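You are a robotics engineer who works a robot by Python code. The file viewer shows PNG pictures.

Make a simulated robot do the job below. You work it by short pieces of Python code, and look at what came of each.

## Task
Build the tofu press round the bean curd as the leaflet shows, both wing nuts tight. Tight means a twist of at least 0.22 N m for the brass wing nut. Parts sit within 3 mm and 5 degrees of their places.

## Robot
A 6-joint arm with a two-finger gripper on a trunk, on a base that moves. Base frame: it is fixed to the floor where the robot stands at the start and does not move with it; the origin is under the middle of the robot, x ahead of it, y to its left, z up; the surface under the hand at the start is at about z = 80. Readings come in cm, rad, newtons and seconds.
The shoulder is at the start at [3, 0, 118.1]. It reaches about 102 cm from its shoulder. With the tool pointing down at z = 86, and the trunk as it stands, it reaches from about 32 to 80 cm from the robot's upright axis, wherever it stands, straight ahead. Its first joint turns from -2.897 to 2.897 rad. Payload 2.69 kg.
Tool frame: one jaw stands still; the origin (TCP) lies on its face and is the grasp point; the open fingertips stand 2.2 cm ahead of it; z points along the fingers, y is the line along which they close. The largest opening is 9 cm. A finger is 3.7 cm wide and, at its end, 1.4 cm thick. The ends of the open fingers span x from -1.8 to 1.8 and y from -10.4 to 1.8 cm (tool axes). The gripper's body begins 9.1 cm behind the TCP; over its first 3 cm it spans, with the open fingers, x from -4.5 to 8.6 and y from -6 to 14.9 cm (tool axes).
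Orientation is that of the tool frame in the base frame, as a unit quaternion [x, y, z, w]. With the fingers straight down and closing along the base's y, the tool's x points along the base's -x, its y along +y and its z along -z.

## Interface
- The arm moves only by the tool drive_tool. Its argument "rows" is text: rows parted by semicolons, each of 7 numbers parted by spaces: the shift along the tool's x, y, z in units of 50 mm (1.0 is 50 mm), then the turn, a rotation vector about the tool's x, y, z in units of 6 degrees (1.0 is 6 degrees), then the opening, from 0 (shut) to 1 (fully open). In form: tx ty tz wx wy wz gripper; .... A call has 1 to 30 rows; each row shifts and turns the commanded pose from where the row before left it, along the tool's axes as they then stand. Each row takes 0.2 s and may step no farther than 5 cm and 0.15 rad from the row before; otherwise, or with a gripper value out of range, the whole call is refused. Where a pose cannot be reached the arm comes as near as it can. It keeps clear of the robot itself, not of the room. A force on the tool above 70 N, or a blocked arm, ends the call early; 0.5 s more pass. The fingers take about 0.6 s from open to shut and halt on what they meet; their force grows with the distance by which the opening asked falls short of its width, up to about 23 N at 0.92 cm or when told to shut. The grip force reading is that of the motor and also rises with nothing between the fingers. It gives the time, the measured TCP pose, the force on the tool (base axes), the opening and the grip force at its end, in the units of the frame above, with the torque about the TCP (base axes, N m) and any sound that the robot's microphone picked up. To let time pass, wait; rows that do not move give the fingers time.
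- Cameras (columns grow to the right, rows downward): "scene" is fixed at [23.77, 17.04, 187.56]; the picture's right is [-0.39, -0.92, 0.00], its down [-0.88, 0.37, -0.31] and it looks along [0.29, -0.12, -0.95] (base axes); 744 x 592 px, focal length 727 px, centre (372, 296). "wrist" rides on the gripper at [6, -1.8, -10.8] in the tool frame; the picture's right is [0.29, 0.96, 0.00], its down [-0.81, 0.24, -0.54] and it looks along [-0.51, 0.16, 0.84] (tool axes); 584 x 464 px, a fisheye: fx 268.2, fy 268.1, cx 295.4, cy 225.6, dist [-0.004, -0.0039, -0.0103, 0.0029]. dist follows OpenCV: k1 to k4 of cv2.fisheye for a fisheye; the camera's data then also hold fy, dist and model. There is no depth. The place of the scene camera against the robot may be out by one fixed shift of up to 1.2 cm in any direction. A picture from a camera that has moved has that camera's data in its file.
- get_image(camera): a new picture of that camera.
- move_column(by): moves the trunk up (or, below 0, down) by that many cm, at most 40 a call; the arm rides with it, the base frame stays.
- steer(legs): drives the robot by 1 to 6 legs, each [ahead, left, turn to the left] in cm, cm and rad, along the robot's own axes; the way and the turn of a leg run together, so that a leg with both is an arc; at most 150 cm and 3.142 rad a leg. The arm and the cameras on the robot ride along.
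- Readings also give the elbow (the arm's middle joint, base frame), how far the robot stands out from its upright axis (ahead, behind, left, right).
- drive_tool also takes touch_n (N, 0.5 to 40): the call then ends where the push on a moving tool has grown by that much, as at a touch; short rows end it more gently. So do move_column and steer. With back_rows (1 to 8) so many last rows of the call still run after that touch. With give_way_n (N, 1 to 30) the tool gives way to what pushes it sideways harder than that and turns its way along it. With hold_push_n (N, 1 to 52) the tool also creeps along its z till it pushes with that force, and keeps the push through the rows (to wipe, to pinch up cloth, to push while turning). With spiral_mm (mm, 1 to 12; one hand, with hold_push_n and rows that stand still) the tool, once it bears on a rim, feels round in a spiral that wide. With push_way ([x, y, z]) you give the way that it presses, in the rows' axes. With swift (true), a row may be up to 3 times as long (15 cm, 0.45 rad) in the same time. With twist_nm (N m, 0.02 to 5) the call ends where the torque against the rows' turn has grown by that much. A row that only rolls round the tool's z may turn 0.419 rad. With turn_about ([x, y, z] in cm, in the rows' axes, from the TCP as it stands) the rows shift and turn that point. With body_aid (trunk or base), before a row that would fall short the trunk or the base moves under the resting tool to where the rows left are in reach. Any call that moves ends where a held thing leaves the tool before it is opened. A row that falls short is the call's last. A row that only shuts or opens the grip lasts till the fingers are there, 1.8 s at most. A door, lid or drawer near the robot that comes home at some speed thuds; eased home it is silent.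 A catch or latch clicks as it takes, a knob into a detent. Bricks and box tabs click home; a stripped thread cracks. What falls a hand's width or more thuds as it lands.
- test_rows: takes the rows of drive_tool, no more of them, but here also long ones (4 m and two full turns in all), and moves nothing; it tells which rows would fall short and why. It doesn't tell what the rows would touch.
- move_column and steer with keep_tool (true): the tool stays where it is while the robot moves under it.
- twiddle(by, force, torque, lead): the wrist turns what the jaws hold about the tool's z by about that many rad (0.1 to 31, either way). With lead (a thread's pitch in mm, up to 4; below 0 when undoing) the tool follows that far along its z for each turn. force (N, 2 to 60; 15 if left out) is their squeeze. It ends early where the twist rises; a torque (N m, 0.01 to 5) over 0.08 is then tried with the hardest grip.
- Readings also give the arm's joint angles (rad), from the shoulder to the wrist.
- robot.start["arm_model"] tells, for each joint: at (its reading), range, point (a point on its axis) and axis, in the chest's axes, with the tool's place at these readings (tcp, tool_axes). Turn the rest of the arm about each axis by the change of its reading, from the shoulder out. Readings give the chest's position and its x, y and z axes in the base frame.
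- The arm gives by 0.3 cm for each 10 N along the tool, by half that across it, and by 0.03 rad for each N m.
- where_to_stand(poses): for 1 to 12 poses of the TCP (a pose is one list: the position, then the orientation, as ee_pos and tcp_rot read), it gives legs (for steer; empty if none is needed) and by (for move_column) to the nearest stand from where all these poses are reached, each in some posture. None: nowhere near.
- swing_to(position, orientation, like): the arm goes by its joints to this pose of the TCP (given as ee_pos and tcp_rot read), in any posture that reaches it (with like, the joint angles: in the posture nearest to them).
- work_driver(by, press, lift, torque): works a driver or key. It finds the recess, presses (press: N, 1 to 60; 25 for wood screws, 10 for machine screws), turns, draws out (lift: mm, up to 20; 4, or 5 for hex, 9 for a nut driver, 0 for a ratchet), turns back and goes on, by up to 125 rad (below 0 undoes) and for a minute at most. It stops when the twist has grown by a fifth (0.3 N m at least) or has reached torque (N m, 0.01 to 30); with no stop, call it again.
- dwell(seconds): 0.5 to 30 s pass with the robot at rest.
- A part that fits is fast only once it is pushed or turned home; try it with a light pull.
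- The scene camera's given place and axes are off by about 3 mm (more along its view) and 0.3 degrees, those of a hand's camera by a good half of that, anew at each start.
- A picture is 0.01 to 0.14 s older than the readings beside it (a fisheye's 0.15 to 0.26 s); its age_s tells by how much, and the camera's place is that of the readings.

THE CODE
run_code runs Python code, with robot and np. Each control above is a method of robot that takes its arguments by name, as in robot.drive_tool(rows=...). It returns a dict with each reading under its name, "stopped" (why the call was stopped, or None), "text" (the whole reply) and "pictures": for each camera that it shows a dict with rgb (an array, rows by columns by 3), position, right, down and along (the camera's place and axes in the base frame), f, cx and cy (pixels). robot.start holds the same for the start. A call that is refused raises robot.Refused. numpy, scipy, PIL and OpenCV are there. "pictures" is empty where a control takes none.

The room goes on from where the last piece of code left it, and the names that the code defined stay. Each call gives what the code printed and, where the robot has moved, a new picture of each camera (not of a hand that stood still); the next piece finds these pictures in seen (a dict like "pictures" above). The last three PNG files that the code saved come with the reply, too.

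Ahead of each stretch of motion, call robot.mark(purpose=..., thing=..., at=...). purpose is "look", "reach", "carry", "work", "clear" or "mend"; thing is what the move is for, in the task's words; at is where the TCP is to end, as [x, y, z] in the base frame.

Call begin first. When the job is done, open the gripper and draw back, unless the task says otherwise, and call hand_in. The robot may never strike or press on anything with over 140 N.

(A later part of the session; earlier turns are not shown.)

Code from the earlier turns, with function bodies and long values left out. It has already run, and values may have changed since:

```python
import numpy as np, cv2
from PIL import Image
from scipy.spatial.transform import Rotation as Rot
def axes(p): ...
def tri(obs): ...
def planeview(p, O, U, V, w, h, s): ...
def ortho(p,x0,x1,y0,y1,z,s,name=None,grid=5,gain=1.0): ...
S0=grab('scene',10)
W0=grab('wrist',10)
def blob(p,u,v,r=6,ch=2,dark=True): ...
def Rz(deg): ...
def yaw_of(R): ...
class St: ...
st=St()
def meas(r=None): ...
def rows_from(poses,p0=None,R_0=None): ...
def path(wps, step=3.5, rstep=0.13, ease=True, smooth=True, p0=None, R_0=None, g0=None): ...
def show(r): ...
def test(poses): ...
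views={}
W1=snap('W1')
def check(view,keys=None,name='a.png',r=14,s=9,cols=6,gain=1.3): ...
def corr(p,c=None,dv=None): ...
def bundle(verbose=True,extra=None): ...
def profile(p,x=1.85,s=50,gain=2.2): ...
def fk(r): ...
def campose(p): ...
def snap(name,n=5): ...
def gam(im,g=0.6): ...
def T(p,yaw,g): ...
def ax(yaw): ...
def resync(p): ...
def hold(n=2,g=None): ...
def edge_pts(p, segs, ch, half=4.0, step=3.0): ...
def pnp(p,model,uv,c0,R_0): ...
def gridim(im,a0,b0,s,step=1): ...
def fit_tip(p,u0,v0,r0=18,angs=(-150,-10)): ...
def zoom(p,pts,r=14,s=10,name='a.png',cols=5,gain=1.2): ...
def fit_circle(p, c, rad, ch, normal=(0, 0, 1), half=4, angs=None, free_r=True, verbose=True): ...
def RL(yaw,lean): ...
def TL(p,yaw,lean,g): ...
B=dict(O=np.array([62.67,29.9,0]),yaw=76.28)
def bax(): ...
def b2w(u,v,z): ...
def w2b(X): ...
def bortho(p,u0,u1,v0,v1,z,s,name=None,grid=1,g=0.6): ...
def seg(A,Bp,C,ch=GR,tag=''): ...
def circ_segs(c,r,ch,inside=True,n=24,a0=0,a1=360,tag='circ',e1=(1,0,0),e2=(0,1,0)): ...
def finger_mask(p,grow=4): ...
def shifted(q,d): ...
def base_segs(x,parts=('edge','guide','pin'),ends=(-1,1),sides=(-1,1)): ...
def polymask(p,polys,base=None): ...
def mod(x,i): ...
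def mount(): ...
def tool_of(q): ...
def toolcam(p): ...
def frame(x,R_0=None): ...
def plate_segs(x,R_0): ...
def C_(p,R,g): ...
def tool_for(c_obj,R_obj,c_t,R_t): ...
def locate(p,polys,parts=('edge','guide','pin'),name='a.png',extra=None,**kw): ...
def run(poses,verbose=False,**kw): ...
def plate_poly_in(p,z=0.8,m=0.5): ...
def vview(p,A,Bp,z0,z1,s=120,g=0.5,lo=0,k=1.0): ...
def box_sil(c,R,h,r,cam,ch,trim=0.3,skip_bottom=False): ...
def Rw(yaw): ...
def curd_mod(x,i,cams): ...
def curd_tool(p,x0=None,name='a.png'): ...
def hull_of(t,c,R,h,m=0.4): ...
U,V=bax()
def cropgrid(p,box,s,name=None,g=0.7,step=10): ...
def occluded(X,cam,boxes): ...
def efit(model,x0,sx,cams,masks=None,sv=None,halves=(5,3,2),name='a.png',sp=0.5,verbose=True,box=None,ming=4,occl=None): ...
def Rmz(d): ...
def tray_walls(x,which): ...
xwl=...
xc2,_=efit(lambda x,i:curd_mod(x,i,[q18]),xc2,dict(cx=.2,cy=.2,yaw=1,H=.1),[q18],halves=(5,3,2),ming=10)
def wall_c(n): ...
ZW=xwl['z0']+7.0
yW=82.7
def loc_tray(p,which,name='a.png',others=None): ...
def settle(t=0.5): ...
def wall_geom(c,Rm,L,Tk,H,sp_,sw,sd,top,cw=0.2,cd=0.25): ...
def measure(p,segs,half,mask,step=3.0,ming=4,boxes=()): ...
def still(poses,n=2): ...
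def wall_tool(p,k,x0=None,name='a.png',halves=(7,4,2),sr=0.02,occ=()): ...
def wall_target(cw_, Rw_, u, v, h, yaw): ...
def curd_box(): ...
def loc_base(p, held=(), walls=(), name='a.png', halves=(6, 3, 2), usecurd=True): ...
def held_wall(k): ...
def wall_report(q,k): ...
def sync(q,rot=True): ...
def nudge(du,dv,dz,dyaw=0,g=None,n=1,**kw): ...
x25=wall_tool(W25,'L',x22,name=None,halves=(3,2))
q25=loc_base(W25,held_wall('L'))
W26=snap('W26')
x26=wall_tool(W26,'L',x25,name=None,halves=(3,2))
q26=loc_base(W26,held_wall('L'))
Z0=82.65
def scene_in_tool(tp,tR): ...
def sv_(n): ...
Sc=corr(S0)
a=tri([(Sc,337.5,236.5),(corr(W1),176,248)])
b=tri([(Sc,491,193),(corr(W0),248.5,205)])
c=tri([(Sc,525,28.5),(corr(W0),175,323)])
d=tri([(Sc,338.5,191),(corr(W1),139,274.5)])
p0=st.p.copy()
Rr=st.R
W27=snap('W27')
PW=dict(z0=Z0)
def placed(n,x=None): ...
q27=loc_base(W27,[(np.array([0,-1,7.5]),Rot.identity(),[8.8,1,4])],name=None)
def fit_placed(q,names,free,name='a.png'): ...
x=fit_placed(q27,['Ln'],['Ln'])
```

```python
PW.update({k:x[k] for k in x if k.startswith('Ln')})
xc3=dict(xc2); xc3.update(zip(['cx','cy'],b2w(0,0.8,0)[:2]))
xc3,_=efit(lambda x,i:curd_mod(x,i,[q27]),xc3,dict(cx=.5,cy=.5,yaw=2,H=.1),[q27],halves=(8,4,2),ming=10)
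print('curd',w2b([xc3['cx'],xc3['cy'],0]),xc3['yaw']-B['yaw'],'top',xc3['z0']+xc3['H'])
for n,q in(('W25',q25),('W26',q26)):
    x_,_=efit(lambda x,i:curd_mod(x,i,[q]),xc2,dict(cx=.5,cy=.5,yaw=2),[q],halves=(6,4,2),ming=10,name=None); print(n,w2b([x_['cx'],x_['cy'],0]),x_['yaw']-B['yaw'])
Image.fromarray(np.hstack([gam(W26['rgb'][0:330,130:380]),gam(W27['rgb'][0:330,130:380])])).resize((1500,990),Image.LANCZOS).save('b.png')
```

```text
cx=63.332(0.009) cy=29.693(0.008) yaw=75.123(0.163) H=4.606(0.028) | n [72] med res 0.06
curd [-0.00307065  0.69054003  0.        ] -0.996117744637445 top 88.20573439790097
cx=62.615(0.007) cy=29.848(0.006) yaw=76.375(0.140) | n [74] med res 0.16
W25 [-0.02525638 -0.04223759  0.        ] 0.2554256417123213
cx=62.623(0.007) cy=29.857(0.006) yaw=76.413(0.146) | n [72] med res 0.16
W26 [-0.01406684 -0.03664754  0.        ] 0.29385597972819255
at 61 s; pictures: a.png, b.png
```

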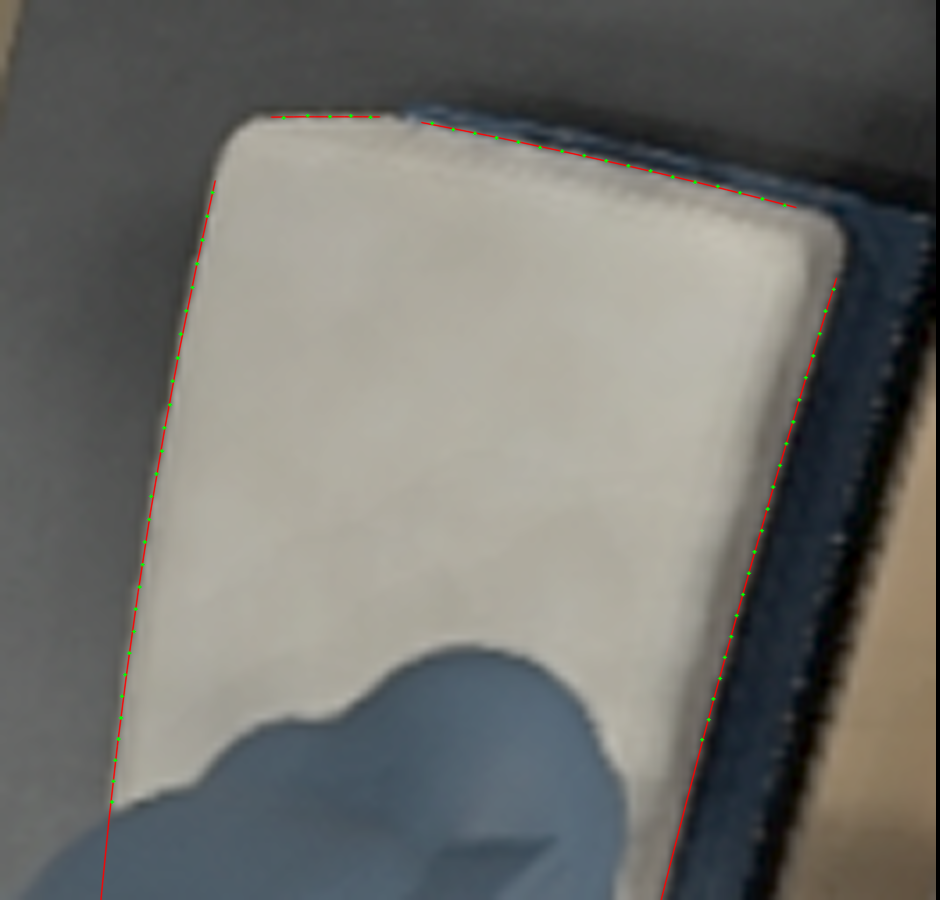

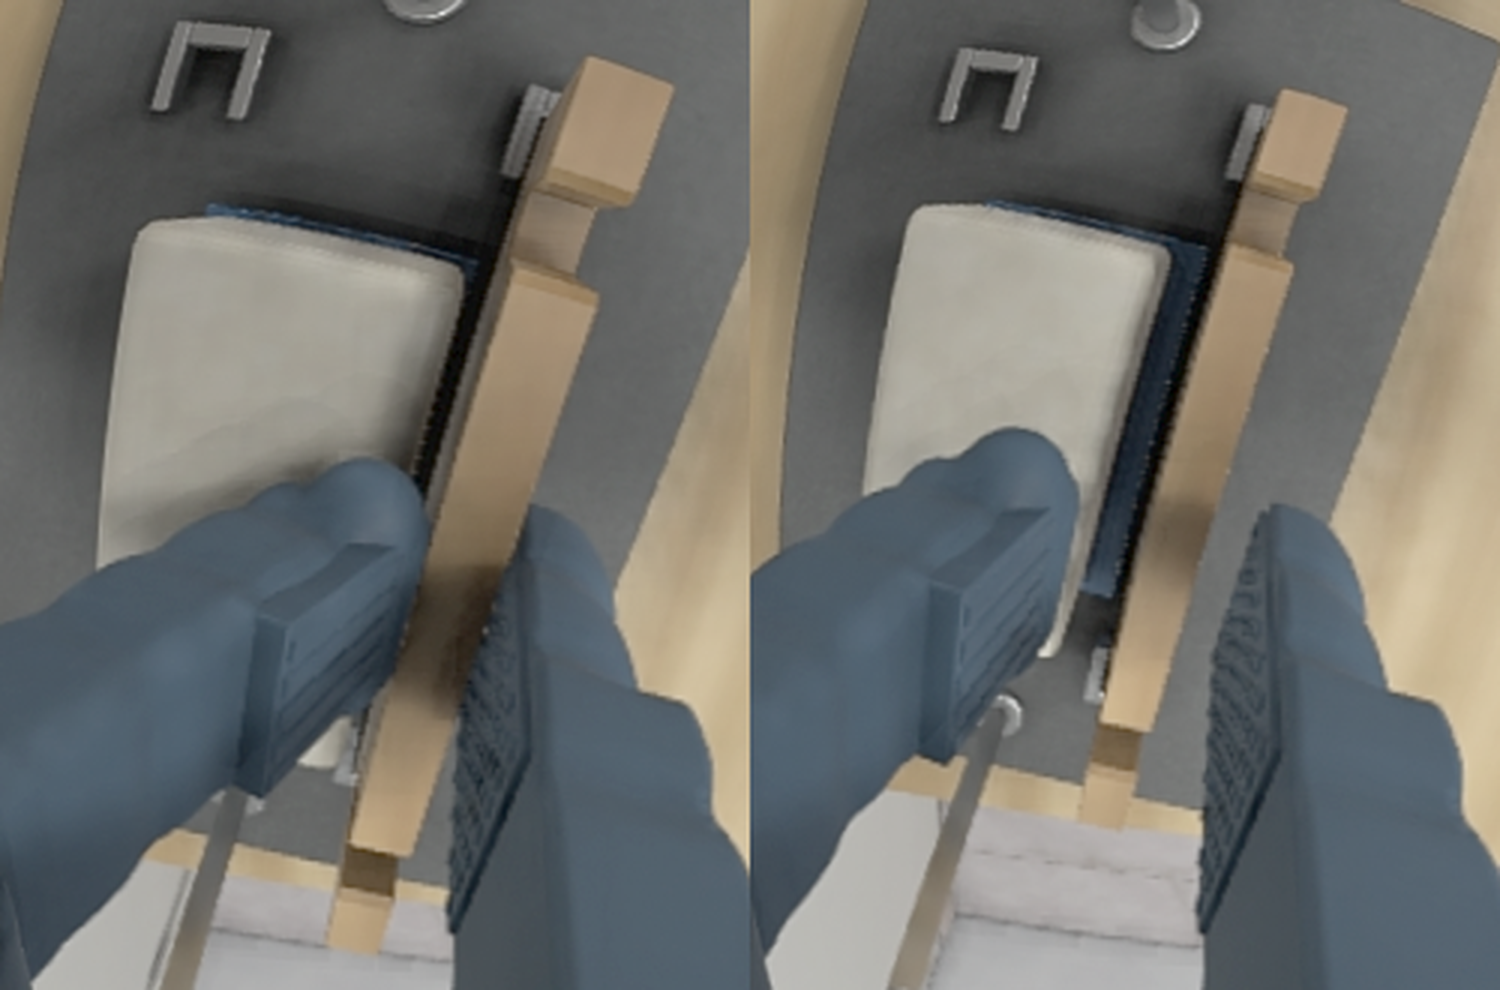

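```python
xc2=xc3
st.d=np.array([-0.05,0.0,-0.15]); st.dR=Rot.identity()
yA=yW-180; ex,ey=ax(yA); gW=wall_c('L1')+ey*0.85
robot.mark(purpose='reach',thing='long wall (second)',at=[float(gW[0]),float(gW[1]),87.55])
r=run(still(path([C_([53.5,28.5,94.6],Rz(58),0.28),C_([51,17,94.6],Rz(3),0.28),C_([54.5,4.5,93],Rz(-62),0.28),C_([gW[0],gW[1],90.3],Rz(yA),0.28)],step=3.6,rstep=0.145)))
W28=snap('W28')
q28=loc_tray(W28,['L1','S1','S2']); tp,tR=tool_of(q28); print('wall top in tool',tR.inv().apply(wall_c('L1')+[0,0,7]-tp))
```

```text
t 66.2 pos [57.6  -0.82 90.35] yaw -97.38 lean [0.0049 0.0096] err [-0.04 -0.13 -0.1 ] F [-0.4, 0.2, 0.5] T [-0.02, 0.03, -0.01] w 2.51 ff 0.1 stop None
    mean force [-0.12, 0.01, 0.11]
    joints allow a turn about the tool's z of [1.222, -4.538]
W28 cam-tcp [57.75 -0.62 90.41] yaw -97.39 lean [0.0053 0.0088] -cmd [ 0.12  0.07 -0.04] -ee [0.15 0.2  0.06]
 | n [194] med res 0.15
  view 0 dp [ 0.168 -0.072 -0.194] dr [-0.0002 -0.0005  0.0026] sd [0.021 0.024 0.024]
tool [57.94 -0.69 90.22] yaw -97.25 -cmd [ 0.3   0.   -0.23]
wall top in tool [-0.07349143 -1.21511639  2.94179654]
at 66 s; pictures: scene, wrist, a.png
```

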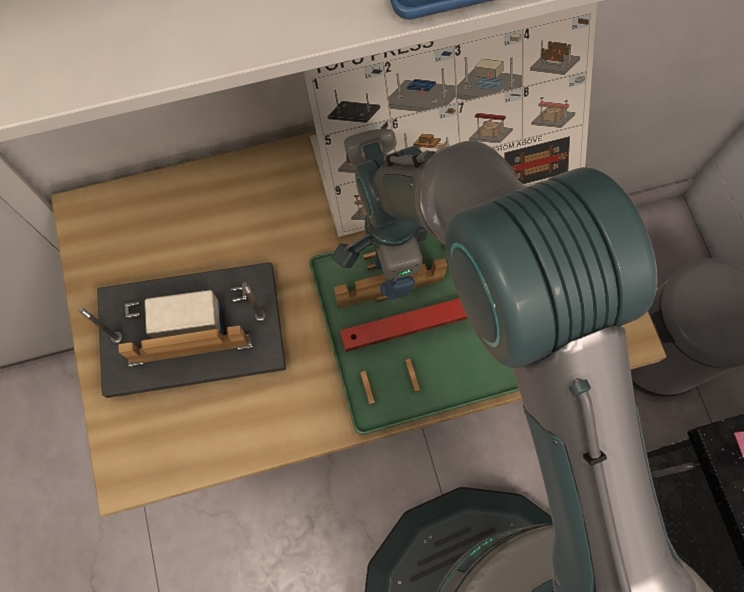

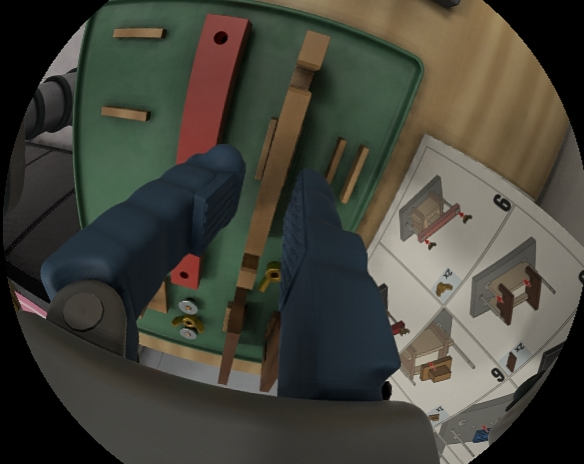

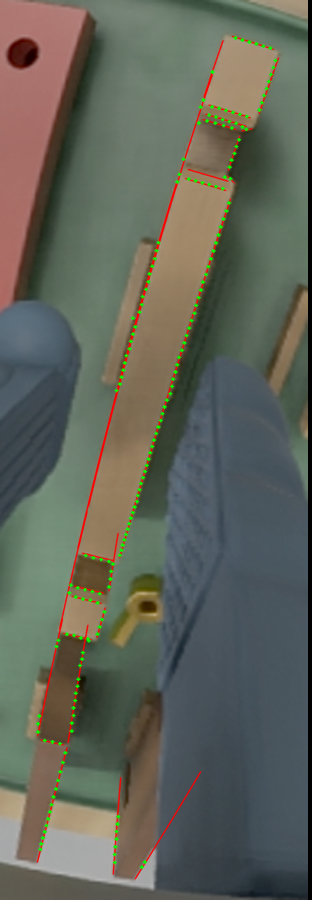

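```python
sync(q28); gW=wall_c('L1')+ey*0.9
r=run(still(path([C_([gW[0],gW[1],89.5],Rz(yA),0.28),C_([gW[0],gW[1],ZW+0.33],Rz(yA),0.28)],step=1.2)),touch_n=6)
W29=snap('W29')
x29=wall_tool(W29,'L',dict(cx=0,cy=-0.85,cz=0.3,rx=0,ry=0,rz=0),sr=0.008)
```

```text
t 67.8 pos [57.23 -0.69 87.6 ] yaw -97.29 lean [-0.0013  0.0015] err [-0.1   0.01 -0.23] F [0.5, -0.6, -0.5] T [0.01, -0.02, -0.01] w 2.51 ff 0.0 stop None
    mean force [0.14, 0.29, 0.12]
    joints allow a turn about the tool's z of [1.222, -4.712]
W29 cam-tcp [57.32 -0.69 87.74] yaw -97.25 lean [-0.      0.0019] -cmd [-0.01  0.01 -0.09] -ee [0.09 0.   0.14]
cx=-0.191(0.005) cy=-0.878(0.005) cz=0.244(0.016) rx=-0.005(0.002) ry=-0.005(0.002) rz=0.001(0.001) | n [130] med res 0.22
at 68 s; pictures: scene, wrist, a.png
```

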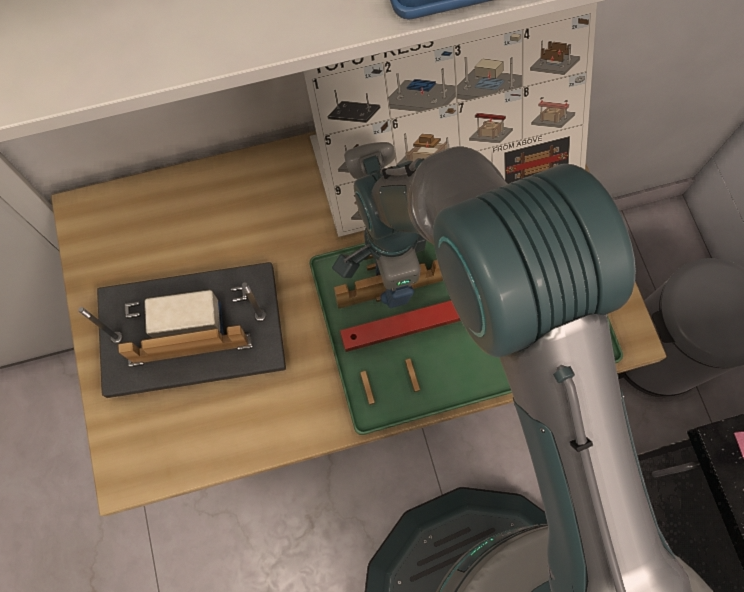

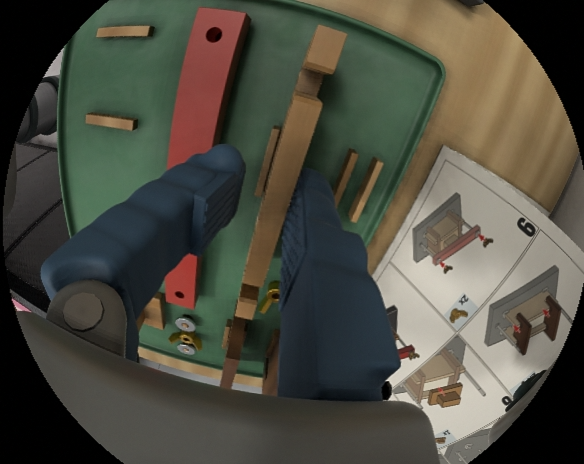

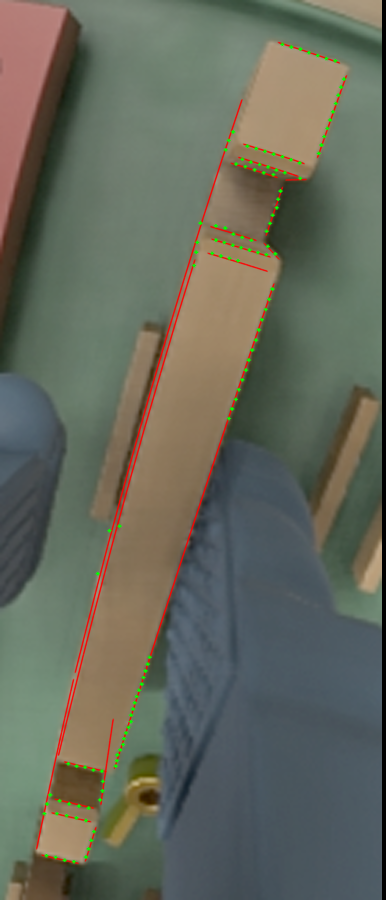

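```python
p0=st.p.copy(); pg=p0-ey*0.11+[0,0,0.03]; Rr=st.R
r=run([(pg,Rr,0.2),(pg,Rr,0.13),(pg,Rr,0.0),(pg,Rr,0.0)])
W30=snap('W30'); x30=wall_tool(W30,'L',dict(cx=-0.19,cy=-0.68,cz=0.27,rx=0.015,ry=0,rz=0),halves=(4,2,2)); cw_,Rw_=frame(x30)
```

```text
t 68.9 pos [57.11 -0.87 87.65] yaw -97.29 lean [-0.0013  0.0015] err [-0.11 -0.18 -0.21] F [0.9, 0.9, -0.4] T [0.09, -0.03, -0.01] w 1.09 ff 22.9 stop None
    mean force [0.71, 0.42, 0.22]
    joints allow a turn about the tool's z of [1.222, -4.712]
W30 cam-tcp [57.23 -0.66 87.74] yaw -97.38 lean [0.0002 0.0004] -cmd [ 0.01  0.03 -0.12] -ee [0.12 0.21 0.09]
cx=-0.115(0.005) cy=-0.707(0.004) cz=0.269(0.015) rx=0.004(0.001) ry=-0.009(0.002) rz=0.002(0.001) | n [180] med res 0.25
at 69 s; pictures: scene, wrist, a.png
```

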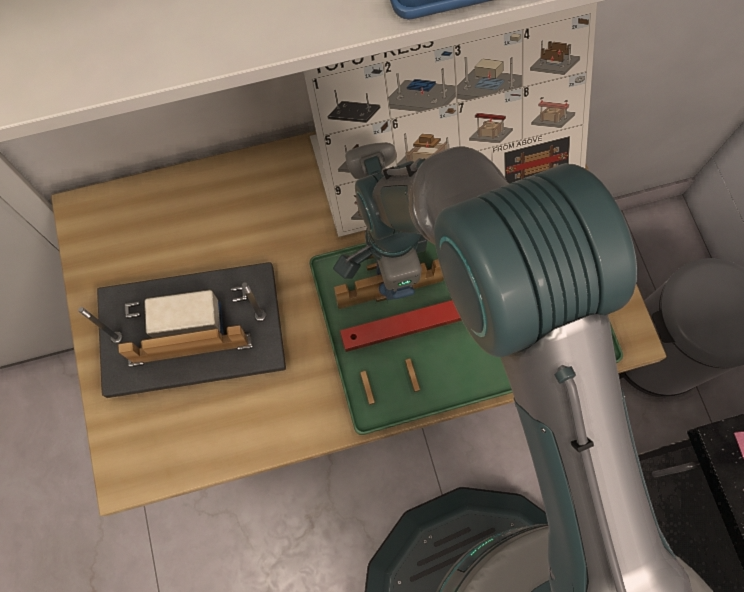

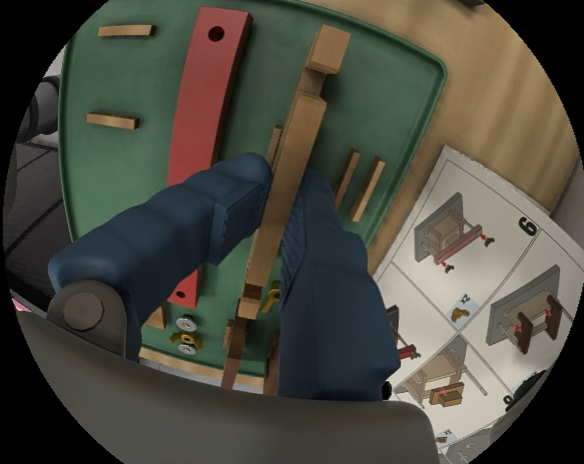

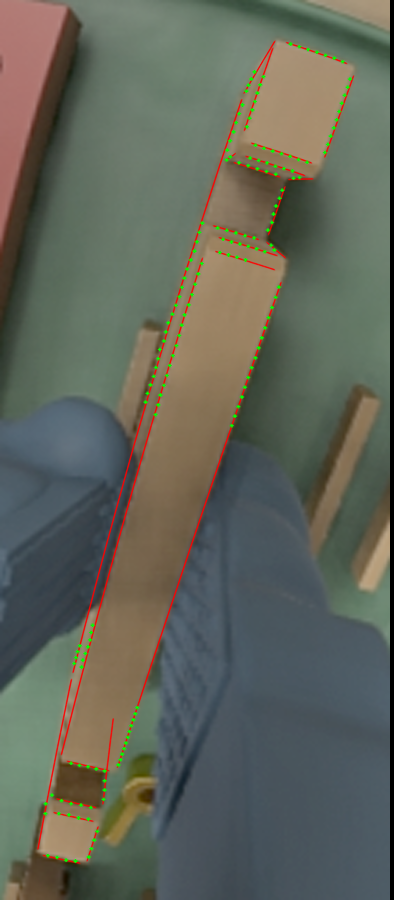

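```python
def wall_target(cw_,Rw_,u,v,h,yaw): return tool_for(cw_+Rw_.apply([0,0,7.0]),Rw_,b2w(u,v,Z0+h),Rz(yaw))
def wall_report(q,k):
    tp,tR=tool_of(q); L=xwl[k+'L']; o={}
    for h in(7,0):
        o[h]=np.array([w2b(tp+tR.apply(cw_+Rw_.apply([a,0,h])))-[0,0,Z0] for a in(-L,L)]); print('bottom' if h else 'top',o[h][0].round(2),o[h][1].round(2),'mid',o[h].mean(0).round(2))
    print('dyaw %.2f'%((yaw_of(tR*Rw_)-B['yaw']+45)%90-45)); return o
yF=B['yaw']-180
p1,R1=wall_target(cw_,Rw_,0,4.55,1.35,yF); print(p1)
robot.mark(purpose='carry',thing='long wall (second)',at=[66.9,28.8,89.9])
p0=st.p.copy()
r=run(still(path([(p0+[0,0,2.6],st.R,0)],step=1.3),1))
W31=snap('W31'); x31=wall_tool(W31,'L',x30,halves=(4,2,2)); cw_,Rw_=frame(x31)
```

```text
[67.79140165 28.71148876 91.27305891]
t 69.8 pos [57.2  -0.75 90.39] yaw -97.29 lean [-0.0026  0.003 ] err [-0.02 -0.06 -0.07] F [-0.3, 0.2, -1.1] T [0.02, 0.0, -0.01] w 1.09 ff 22.9 stop None
    joints allow a turn about the tool's z of [1.222, -4.712]
W31 cam-tcp [57.28 -0.75 90.49] yaw -97.35 lean [-0.003   0.0028] -cmd [ 0.05 -0.06  0.03] -ee [ 0.08 -0.    0.1 ]
cx=-0.115(0.005) cy=-0.691(0.004) cz=0.257(0.015) rx=0.017(0.001) ry=-0.008(0.002) rz=0.000(0.001) | n [184] med res 0.23
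at 70 s; pictures: scene, wrist, a.png
```

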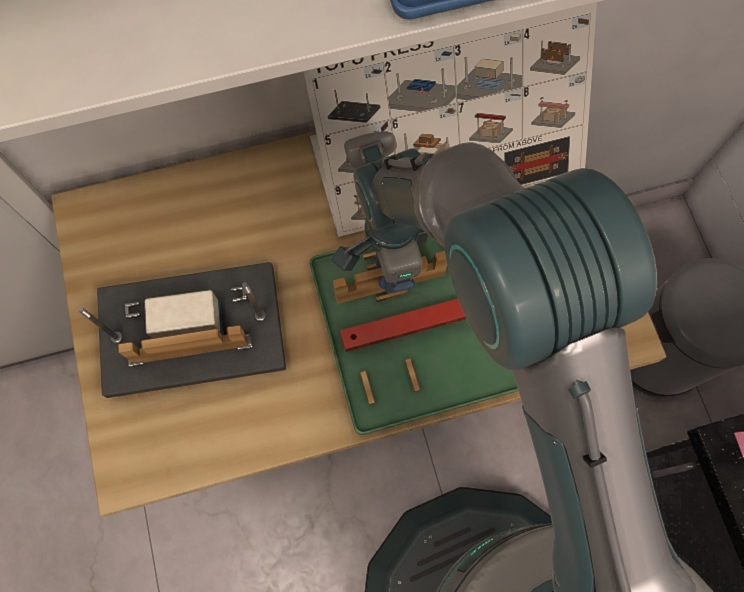

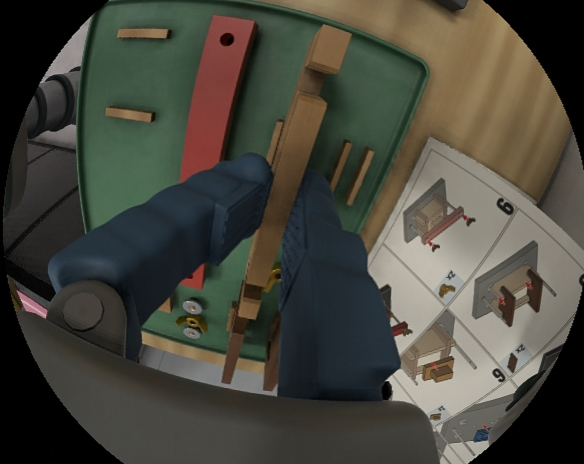

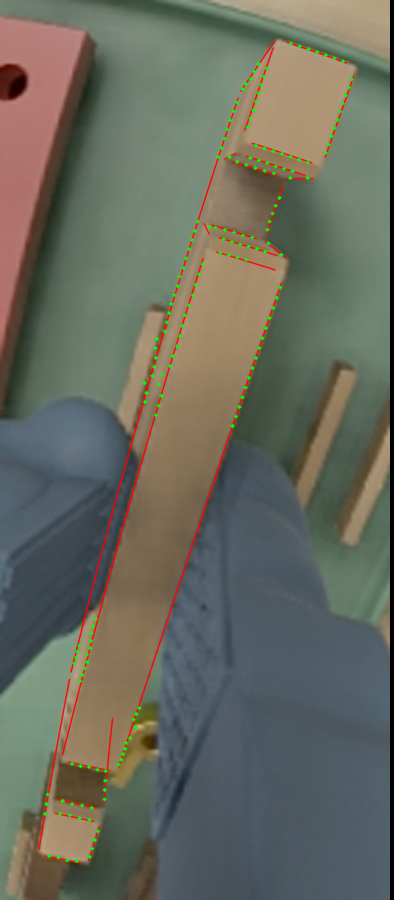

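```python
st.d=np.array([0.05,0.05,-0.15]); st.dR=Rot.identity()
p1,R1=wall_target(cw_,Rw_,0,4.55,1.35,yF)
r=run(still(path([C_(b2w(-27,3.6,93.3),Rz(-100),0),C_(b2w(-19,5.6,94.3),R1,0),C_(b2w(-11,6.2,94.3),R1,0),C_(b2w(-2.5,6.0,93.2),R1,0),C_(p1+0.25*V+[0,0,0.6],R1,0),C_(p1,R1,0)],step=2.8)))
W32=snap('W32')
x32=wall_tool(W32,'L',x31,halves=(3,2),name=None); cw_,Rw_=frame(x32)
q32=loc_base(W32,held_wall('L'),['Ln']); wall_report(q32,'L')
def fit_curd(q,x0,name='b.png',held=(),walls=('Ln',)):
    m=polymask(q,[hull_of(toolcam(q),c,R,h,0.1) for c,R,h in held]); Bx=[b for w_ in walls for b in placed(w_)[1]]
    x_,_=efit(lambda x,i:curd_mod(x,i,[q]),x0,dict(cx=.4,cy=.4,yaw=1.5),[q],[m],halves=(7,4,2),ming=10,name=name,occl=lambda x,i:Bx)
    print('curd',w2b([x_['cx'],x_['cy'],0]).round(2),'dyaw %.2f'%(x_['yaw']-B['yaw'])); return x_
xc2=fit_curd(q32,xc2,held=held_wall('L'))
```

```text
t 73.9 pos [67.75 28.54 91.8 ] yaw -104.07 lean [0.0258 0.0125] err [ 0.03 -0.13  0.38] F [0.6, 0.8, -0.4] T [0.05, 0.0, 0.01] w 1.09 ff 22.6 stop None
    mean force [0.1, -0.16, -0.8]
    joints allow a turn about the tool's z of [0.698, -5.236]
W32 cam-tcp [67.58 28.69 91.86] yaw -104.09 lean [0.0233 0.0134] -cmd [-0.14  0.02  0.44] -ee [-0.17  0.15  0.06]
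cx=-0.115(0.004) cy=-0.687(0.004) cz=0.261(0.015) rx=0.020(0.001) ry=-0.007(0.002) rz=0.000(0.001) | n [195] med res 0.12
 | n [243] med res 0.12
  view 0 dp [ 0.346  0.218 -0.216] dr [-0.0013  0.0024 -0.0004] sd [0.021 0.02  0.01 ]
tool [67.9  28.89 91.65] in base [ 0.31  5.31 91.65] yaw -104.11 -cmd [0.17 0.23 0.23]
bottom [-8.24  4.58  1.64] [8.78 4.64 1.8 ] mid [0.27 4.61 1.72]
top [-8.3   4.6   8.64] [8.71 4.66 8.8 ] mid [0.21 4.63 8.72]
dyaw -0.21
cx=63.404(0.008) cy=29.735(0.012) yaw=74.986(0.161) | n [49] med res 0.08
curd [0.05 0.75 0.  ] dyaw -1.13
at 74 s; pictures: scene, wrist, a.png, b.png
```

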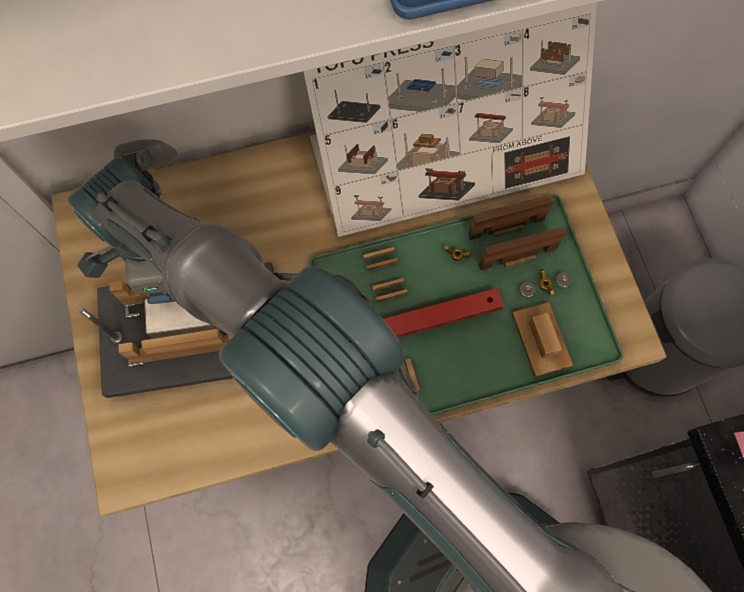

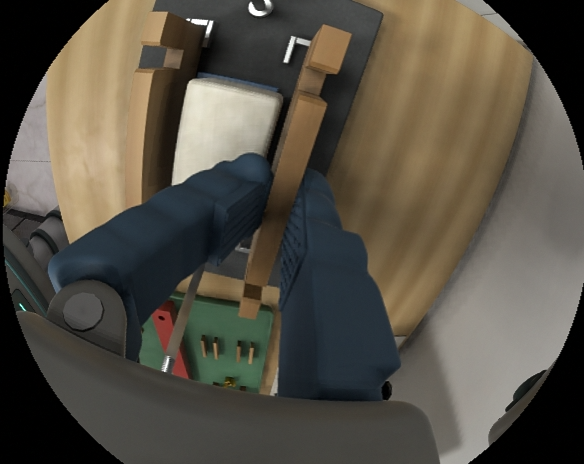

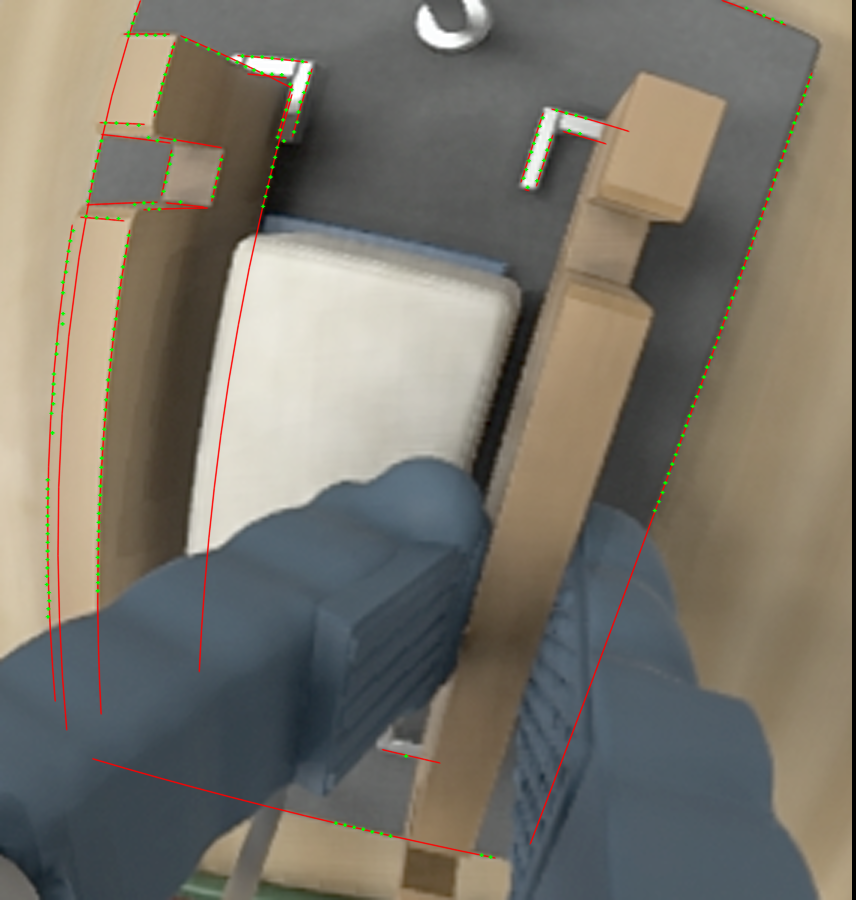

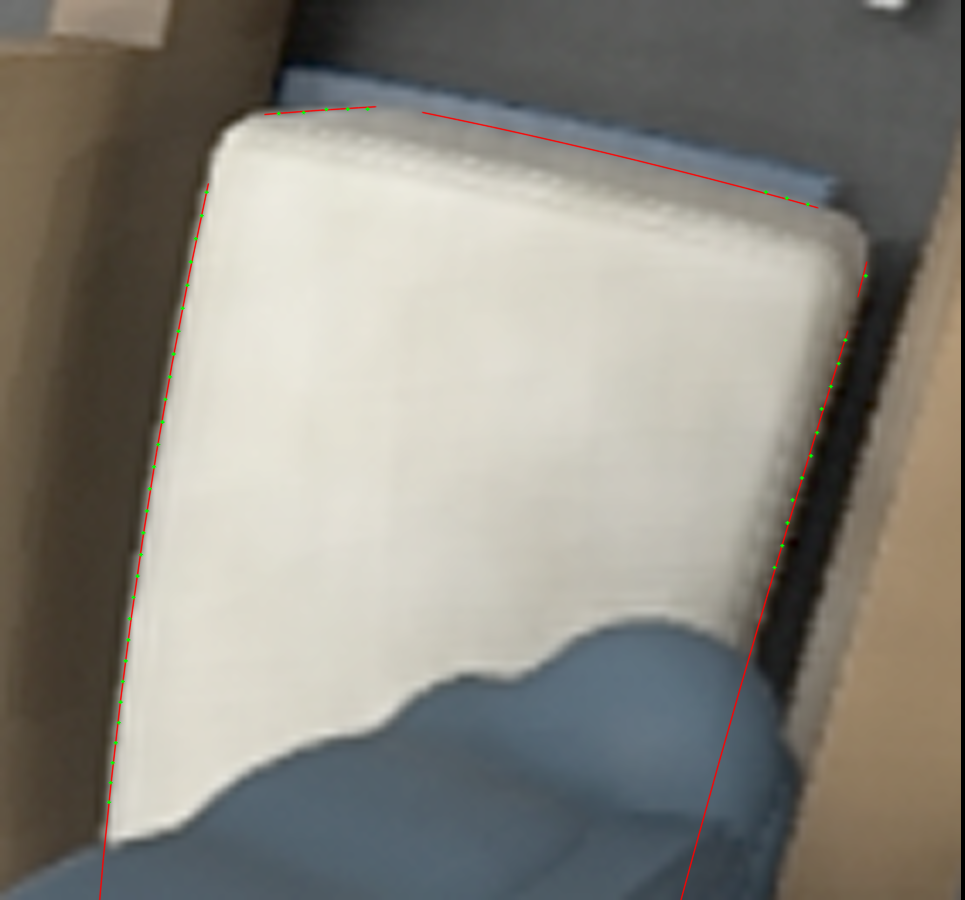

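```python
sync(q32)
pa,R1=wall_target(cw_,Rw_,0.03,4.2,1.4,yF); pb,_=wall_target(cw_,Rw_,0.03,3.38,1.4,yF)
robot.mark(purpose='mend',thing='bean curd',at=list(map(float,pb)))
r=run(still([C_(pa+(pb-pa)*k/4,R1,0) for k in range(5)]),touch_n=8)
W33=snap('W33')
x33=wall_tool(W33,'L',x32,halves=(3,2),name=None); cw_,Rw_=frame(x33)
xc2=dict(xc2); xc2.update(zip(['cx','cy'],b2w(0,0.1,0)[:2]),yaw=B['yaw'])
q33=loc_base(W33,held_wall('L'),['Ln']); wall_report(q33,'L')
xc2=fit_curd(q33,xc2,held=held_wall('L'))
```

```text
t 75.4 pos [66.41 28.67 91.36] yaw -103.56 lean [ 0.0268 -0.0018] err [-0.06 -0.13  0.26] F [0.9, -0.4, -0.7] T [-0.04, -0.02, 0.0] w 1.09 ff 22.8 stop None
    mean force [-0.02, -0.08, -1.08]
    joints allow a turn about the tool's z of [0.698, -5.236]
W33 cam-tcp [66.56 28.86 91.36] yaw -103.73 lean [ 0.0261 -0.0043] -cmd [0.09 0.06 0.26] -ee [ 0.15  0.19 -0.  ]
cx=-0.117(0.004) cy=-0.687(0.004) cz=0.254(0.015) rx=0.018(0.001) ry=-0.007(0.002) rz=-0.001(0.001) | n [189] med res 0.16
 | n [243] med res 0.16
  view 0 dp [ 0.113  0.055 -0.186] dr [-0.0023 -0.002   0.0034] sd [0.014 0.019 0.009]
tool [66.71 28.89 91.19] in base [3.000e-02 4.160e+00 9.119e+01] yaw -103.53 -cmd [0.25 0.09 0.09]
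bottom [-8.64  3.62  1.32] [8.37 3.51 1.21] mid [-0.14  3.56  1.27]
top [-8.6   3.54  8.32] [8.42 3.43 8.21] mid [-0.09  3.49  8.26]
dyaw 0.38
cx=62.932(0.008) cy=29.864(0.008) yaw=76.451(0.176) | n [45] med res 0.06
curd [0.07 0.26 0.  ] dyaw 0.33
at 75 s; pictures: scene, wrist, a.png, b.png
```

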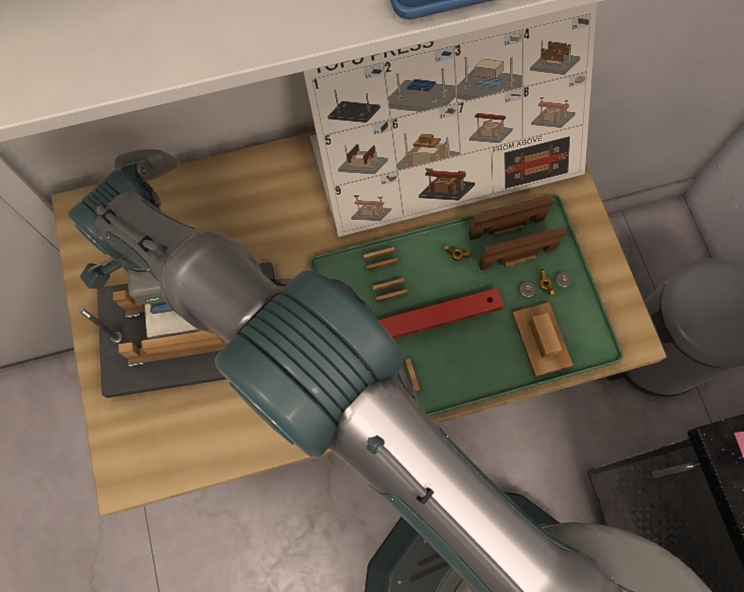

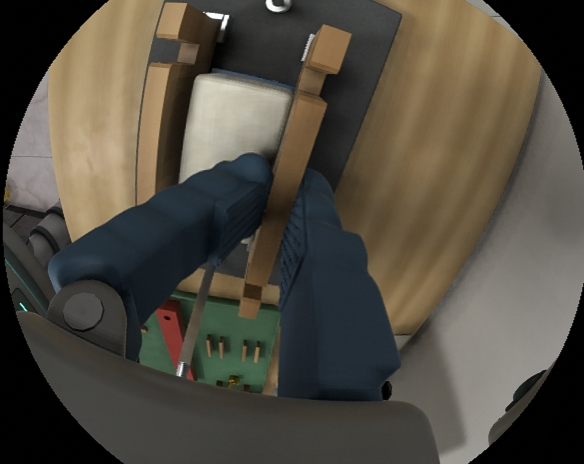

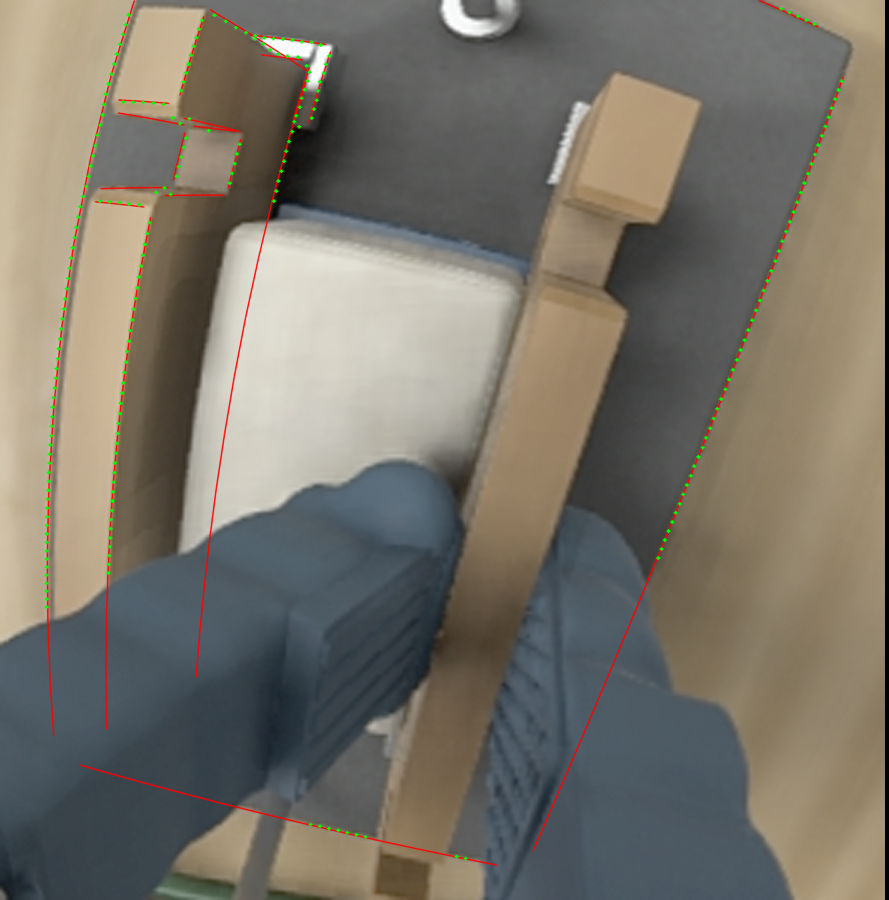

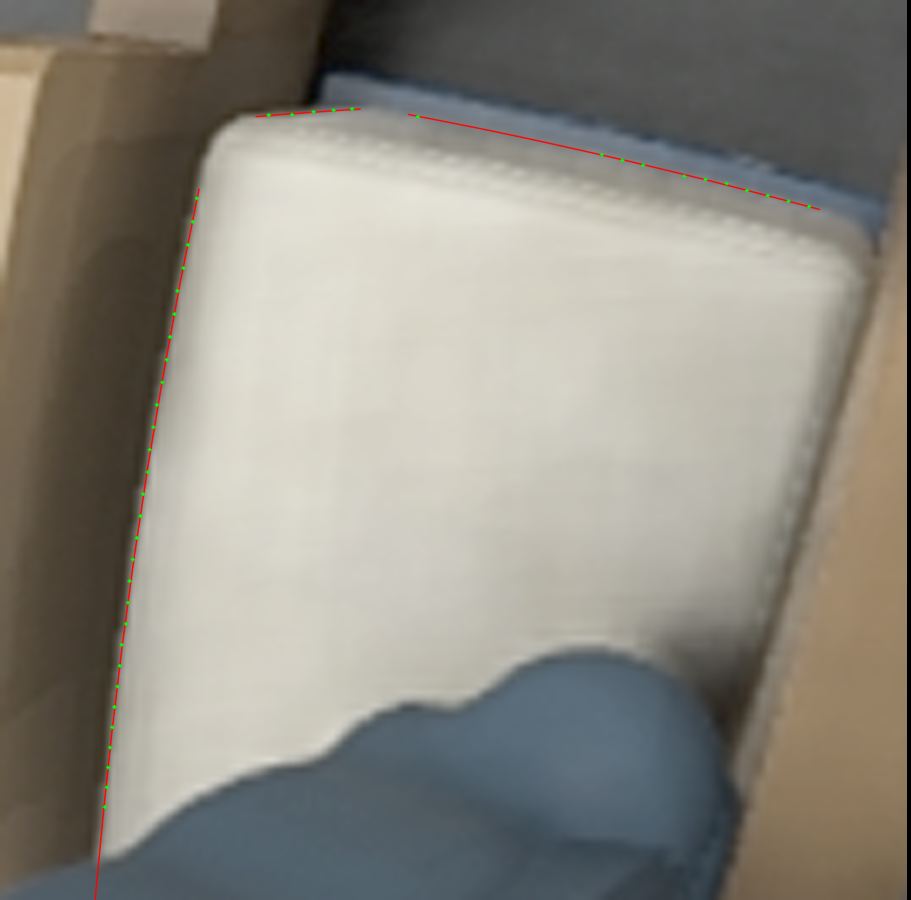

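```python
p0=st.p.copy()
r=run(still([(p0-0.11*V,st.R,0),(p0-0.22*V,st.R,0)]),touch_n=8)
W34=snap('W34')
xc2=dict(xc2); xc2.update(zip(['cx','cy'],b2w(0.05,0.04,0)[:2]))
q34=loc_base(W34,held_wall('L'),['Ln'],name=None); wall_report(q34,'L')
xc2=fit_curd(q34,xc2,held=held_wall('L'))
```

```text
t 76.4 pos [66.22 28.72 91.31] yaw -103.56 lean [ 0.0268 -0.0018] err [-0.03 -0.13  0.21] F [0.9, 0.9, -0.8] T [0.01, -0.07, 0.01] w 1.09 ff 22.3 stop None
    mean force [0.38, 0.05, -0.75]
    joints allow a turn about the tool's z of [0.698, -5.236]
W34 cam-tcp [66.39 28.76 91.33] yaw -103.57 lean [ 0.0248 -0.0045] -cmd [ 0.14 -0.1   0.23] -ee [0.17 0.04 0.02]
 | n [292] med res 0.24
  view 0 dp [ 0.175  0.235 -0.13 ] dr [-0.0019 -0.0006  0.0006] sd [0.014 0.017 0.009]
tool [66.57 28.97 91.21] in base [7.000e-02 4.010e+00 9.121e+01] yaw -103.53 -cmd [0.32 0.12 0.12]
bottom [-8.6   3.45  1.35] [8.41 3.34 1.23] mid [-0.09  3.39  1.29]
top [-8.55  3.39  8.35] [8.46 3.28 8.23] mid [-0.05  3.33  8.29]
dyaw 0.38
cx=62.763(0.008) cy=29.892(0.008) yaw=76.548(0.178) | n [50] med res 0.09
curd [0.05 0.09 0.  ] dyaw 0.43
at 76 s; pictures: scene, wrist, b.png
```

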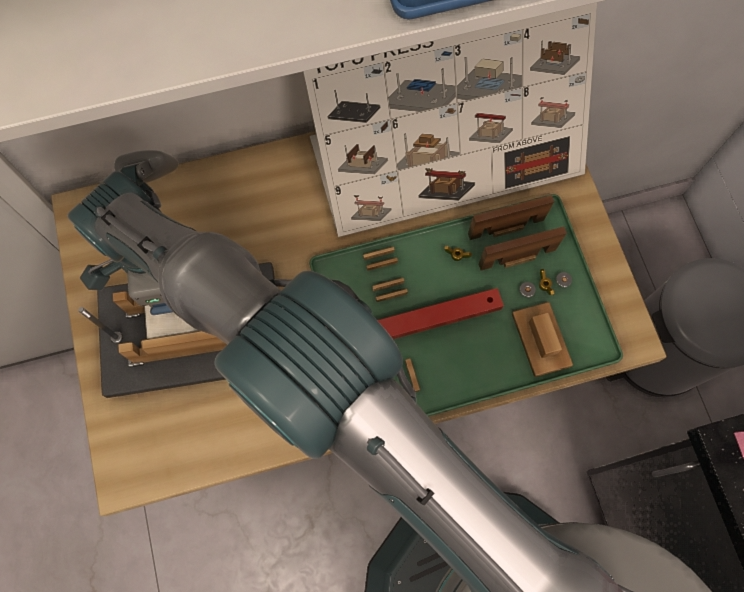

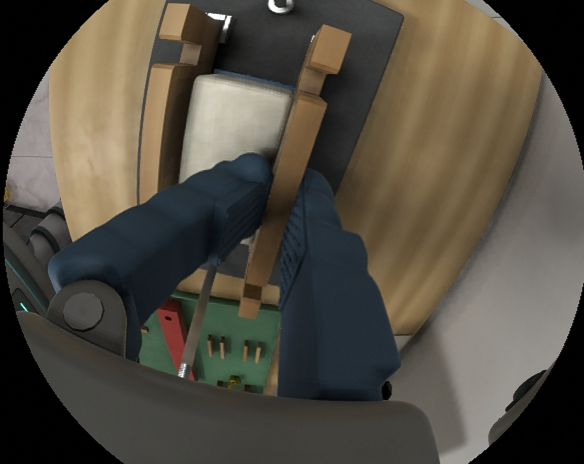

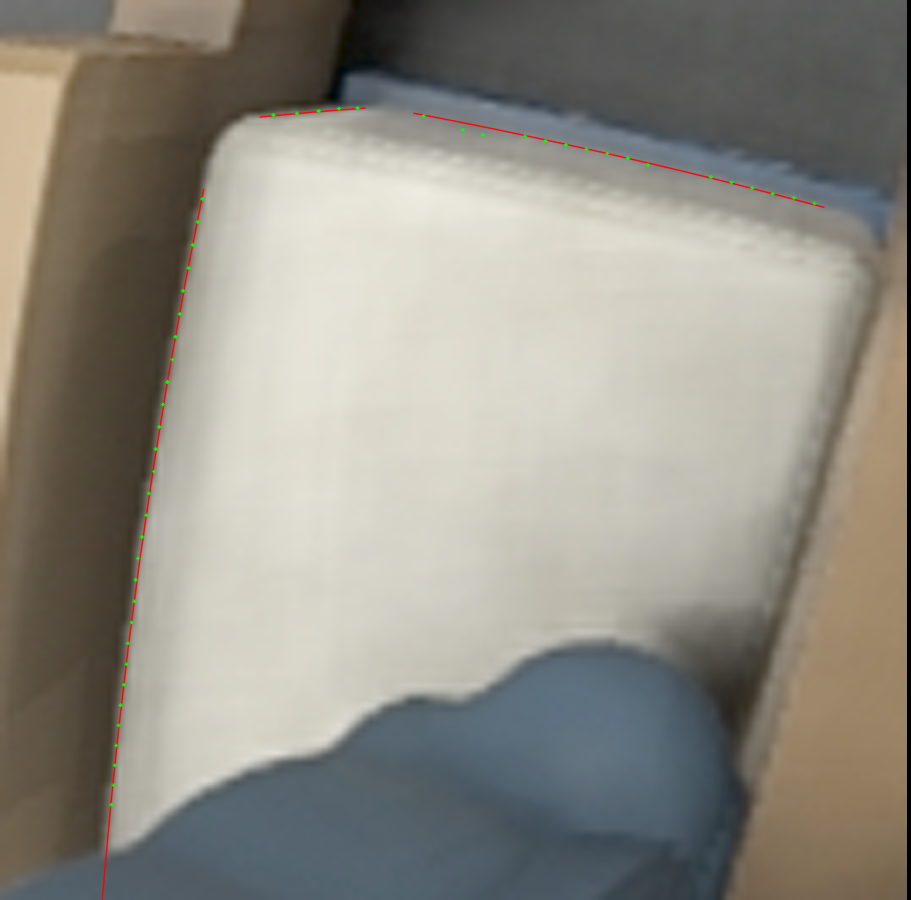

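```python
robot.mark(purpose='carry',thing='long wall (second)',at=[66.9,28.8,89.9])
p0=st.p.copy(); Rn=Rot.from_euler('z',-0.08,degrees=True)*Rot.from_rotvec(V*0.0)*st.R
r=run(still([(p0+0.25*V+0.04*U,Rn,0),(p0+0.38*V+0.06*U+[0,0,-0.2],Rn,0),(p0+0.38*V+0.06*U+[0,0,-0.4],Rn,0)]),touch_n=4)
W35=snap('W35')
x35=wall_tool(W35,'L',x33,halves=(3,2),name=None); cw_,Rw_=frame(x35)
q35=loc_base(W35,held_wall('L'),['Ln']); wall_report(q35,'L')
```

```text
t 77.6 pos [66.53 28.58 90.94] yaw -103.56 lean [ 0.0268 -0.0018] err [-0.1  -0.24  0.24] F [0.2, 0.6, -0.5] T [0.0, -0.02, 0.02] w 1.09 ff 23.1 stop None
    mean force [0.01, -0.03, -0.68]
    joints allow a turn about the tool's z of [0.698, -5.236]
W35 cam-tcp [66.78 28.69 91.  ] yaw -103.58 lean [ 0.0257 -0.0048] -cmd [ 0.14 -0.13  0.31] -ee [0.25 0.11 0.06]
cx=-0.116(0.004) cy=-0.688(0.004) cz=0.259(0.015) rx=0.018(0.001) ry=-0.008(0.002) rz=-0.000(0.001) | n [196] med res 0.13
 | n [244] med res 0.13
  view 0 dp [ 0.142  0.272 -0.179] dr [-0.0003  0.0038 -0.0009] sd [0.019 0.017 0.01 ]
tool [66.87 28.96 90.82] in base [ 0.14  4.3  90.82] yaw -103.62 -cmd [0.24 0.14 0.13]
bottom [-8.55  3.69  0.97] [8.47 3.62 0.83] mid [-0.04  3.65  0.9 ]
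top [-8.49  3.66  7.97] [8.52 3.59 7.83] mid [0.02 3.62 7.9 ]
dyaw 0.25
at 78 s; pictures: scene, wrist, a.png
```

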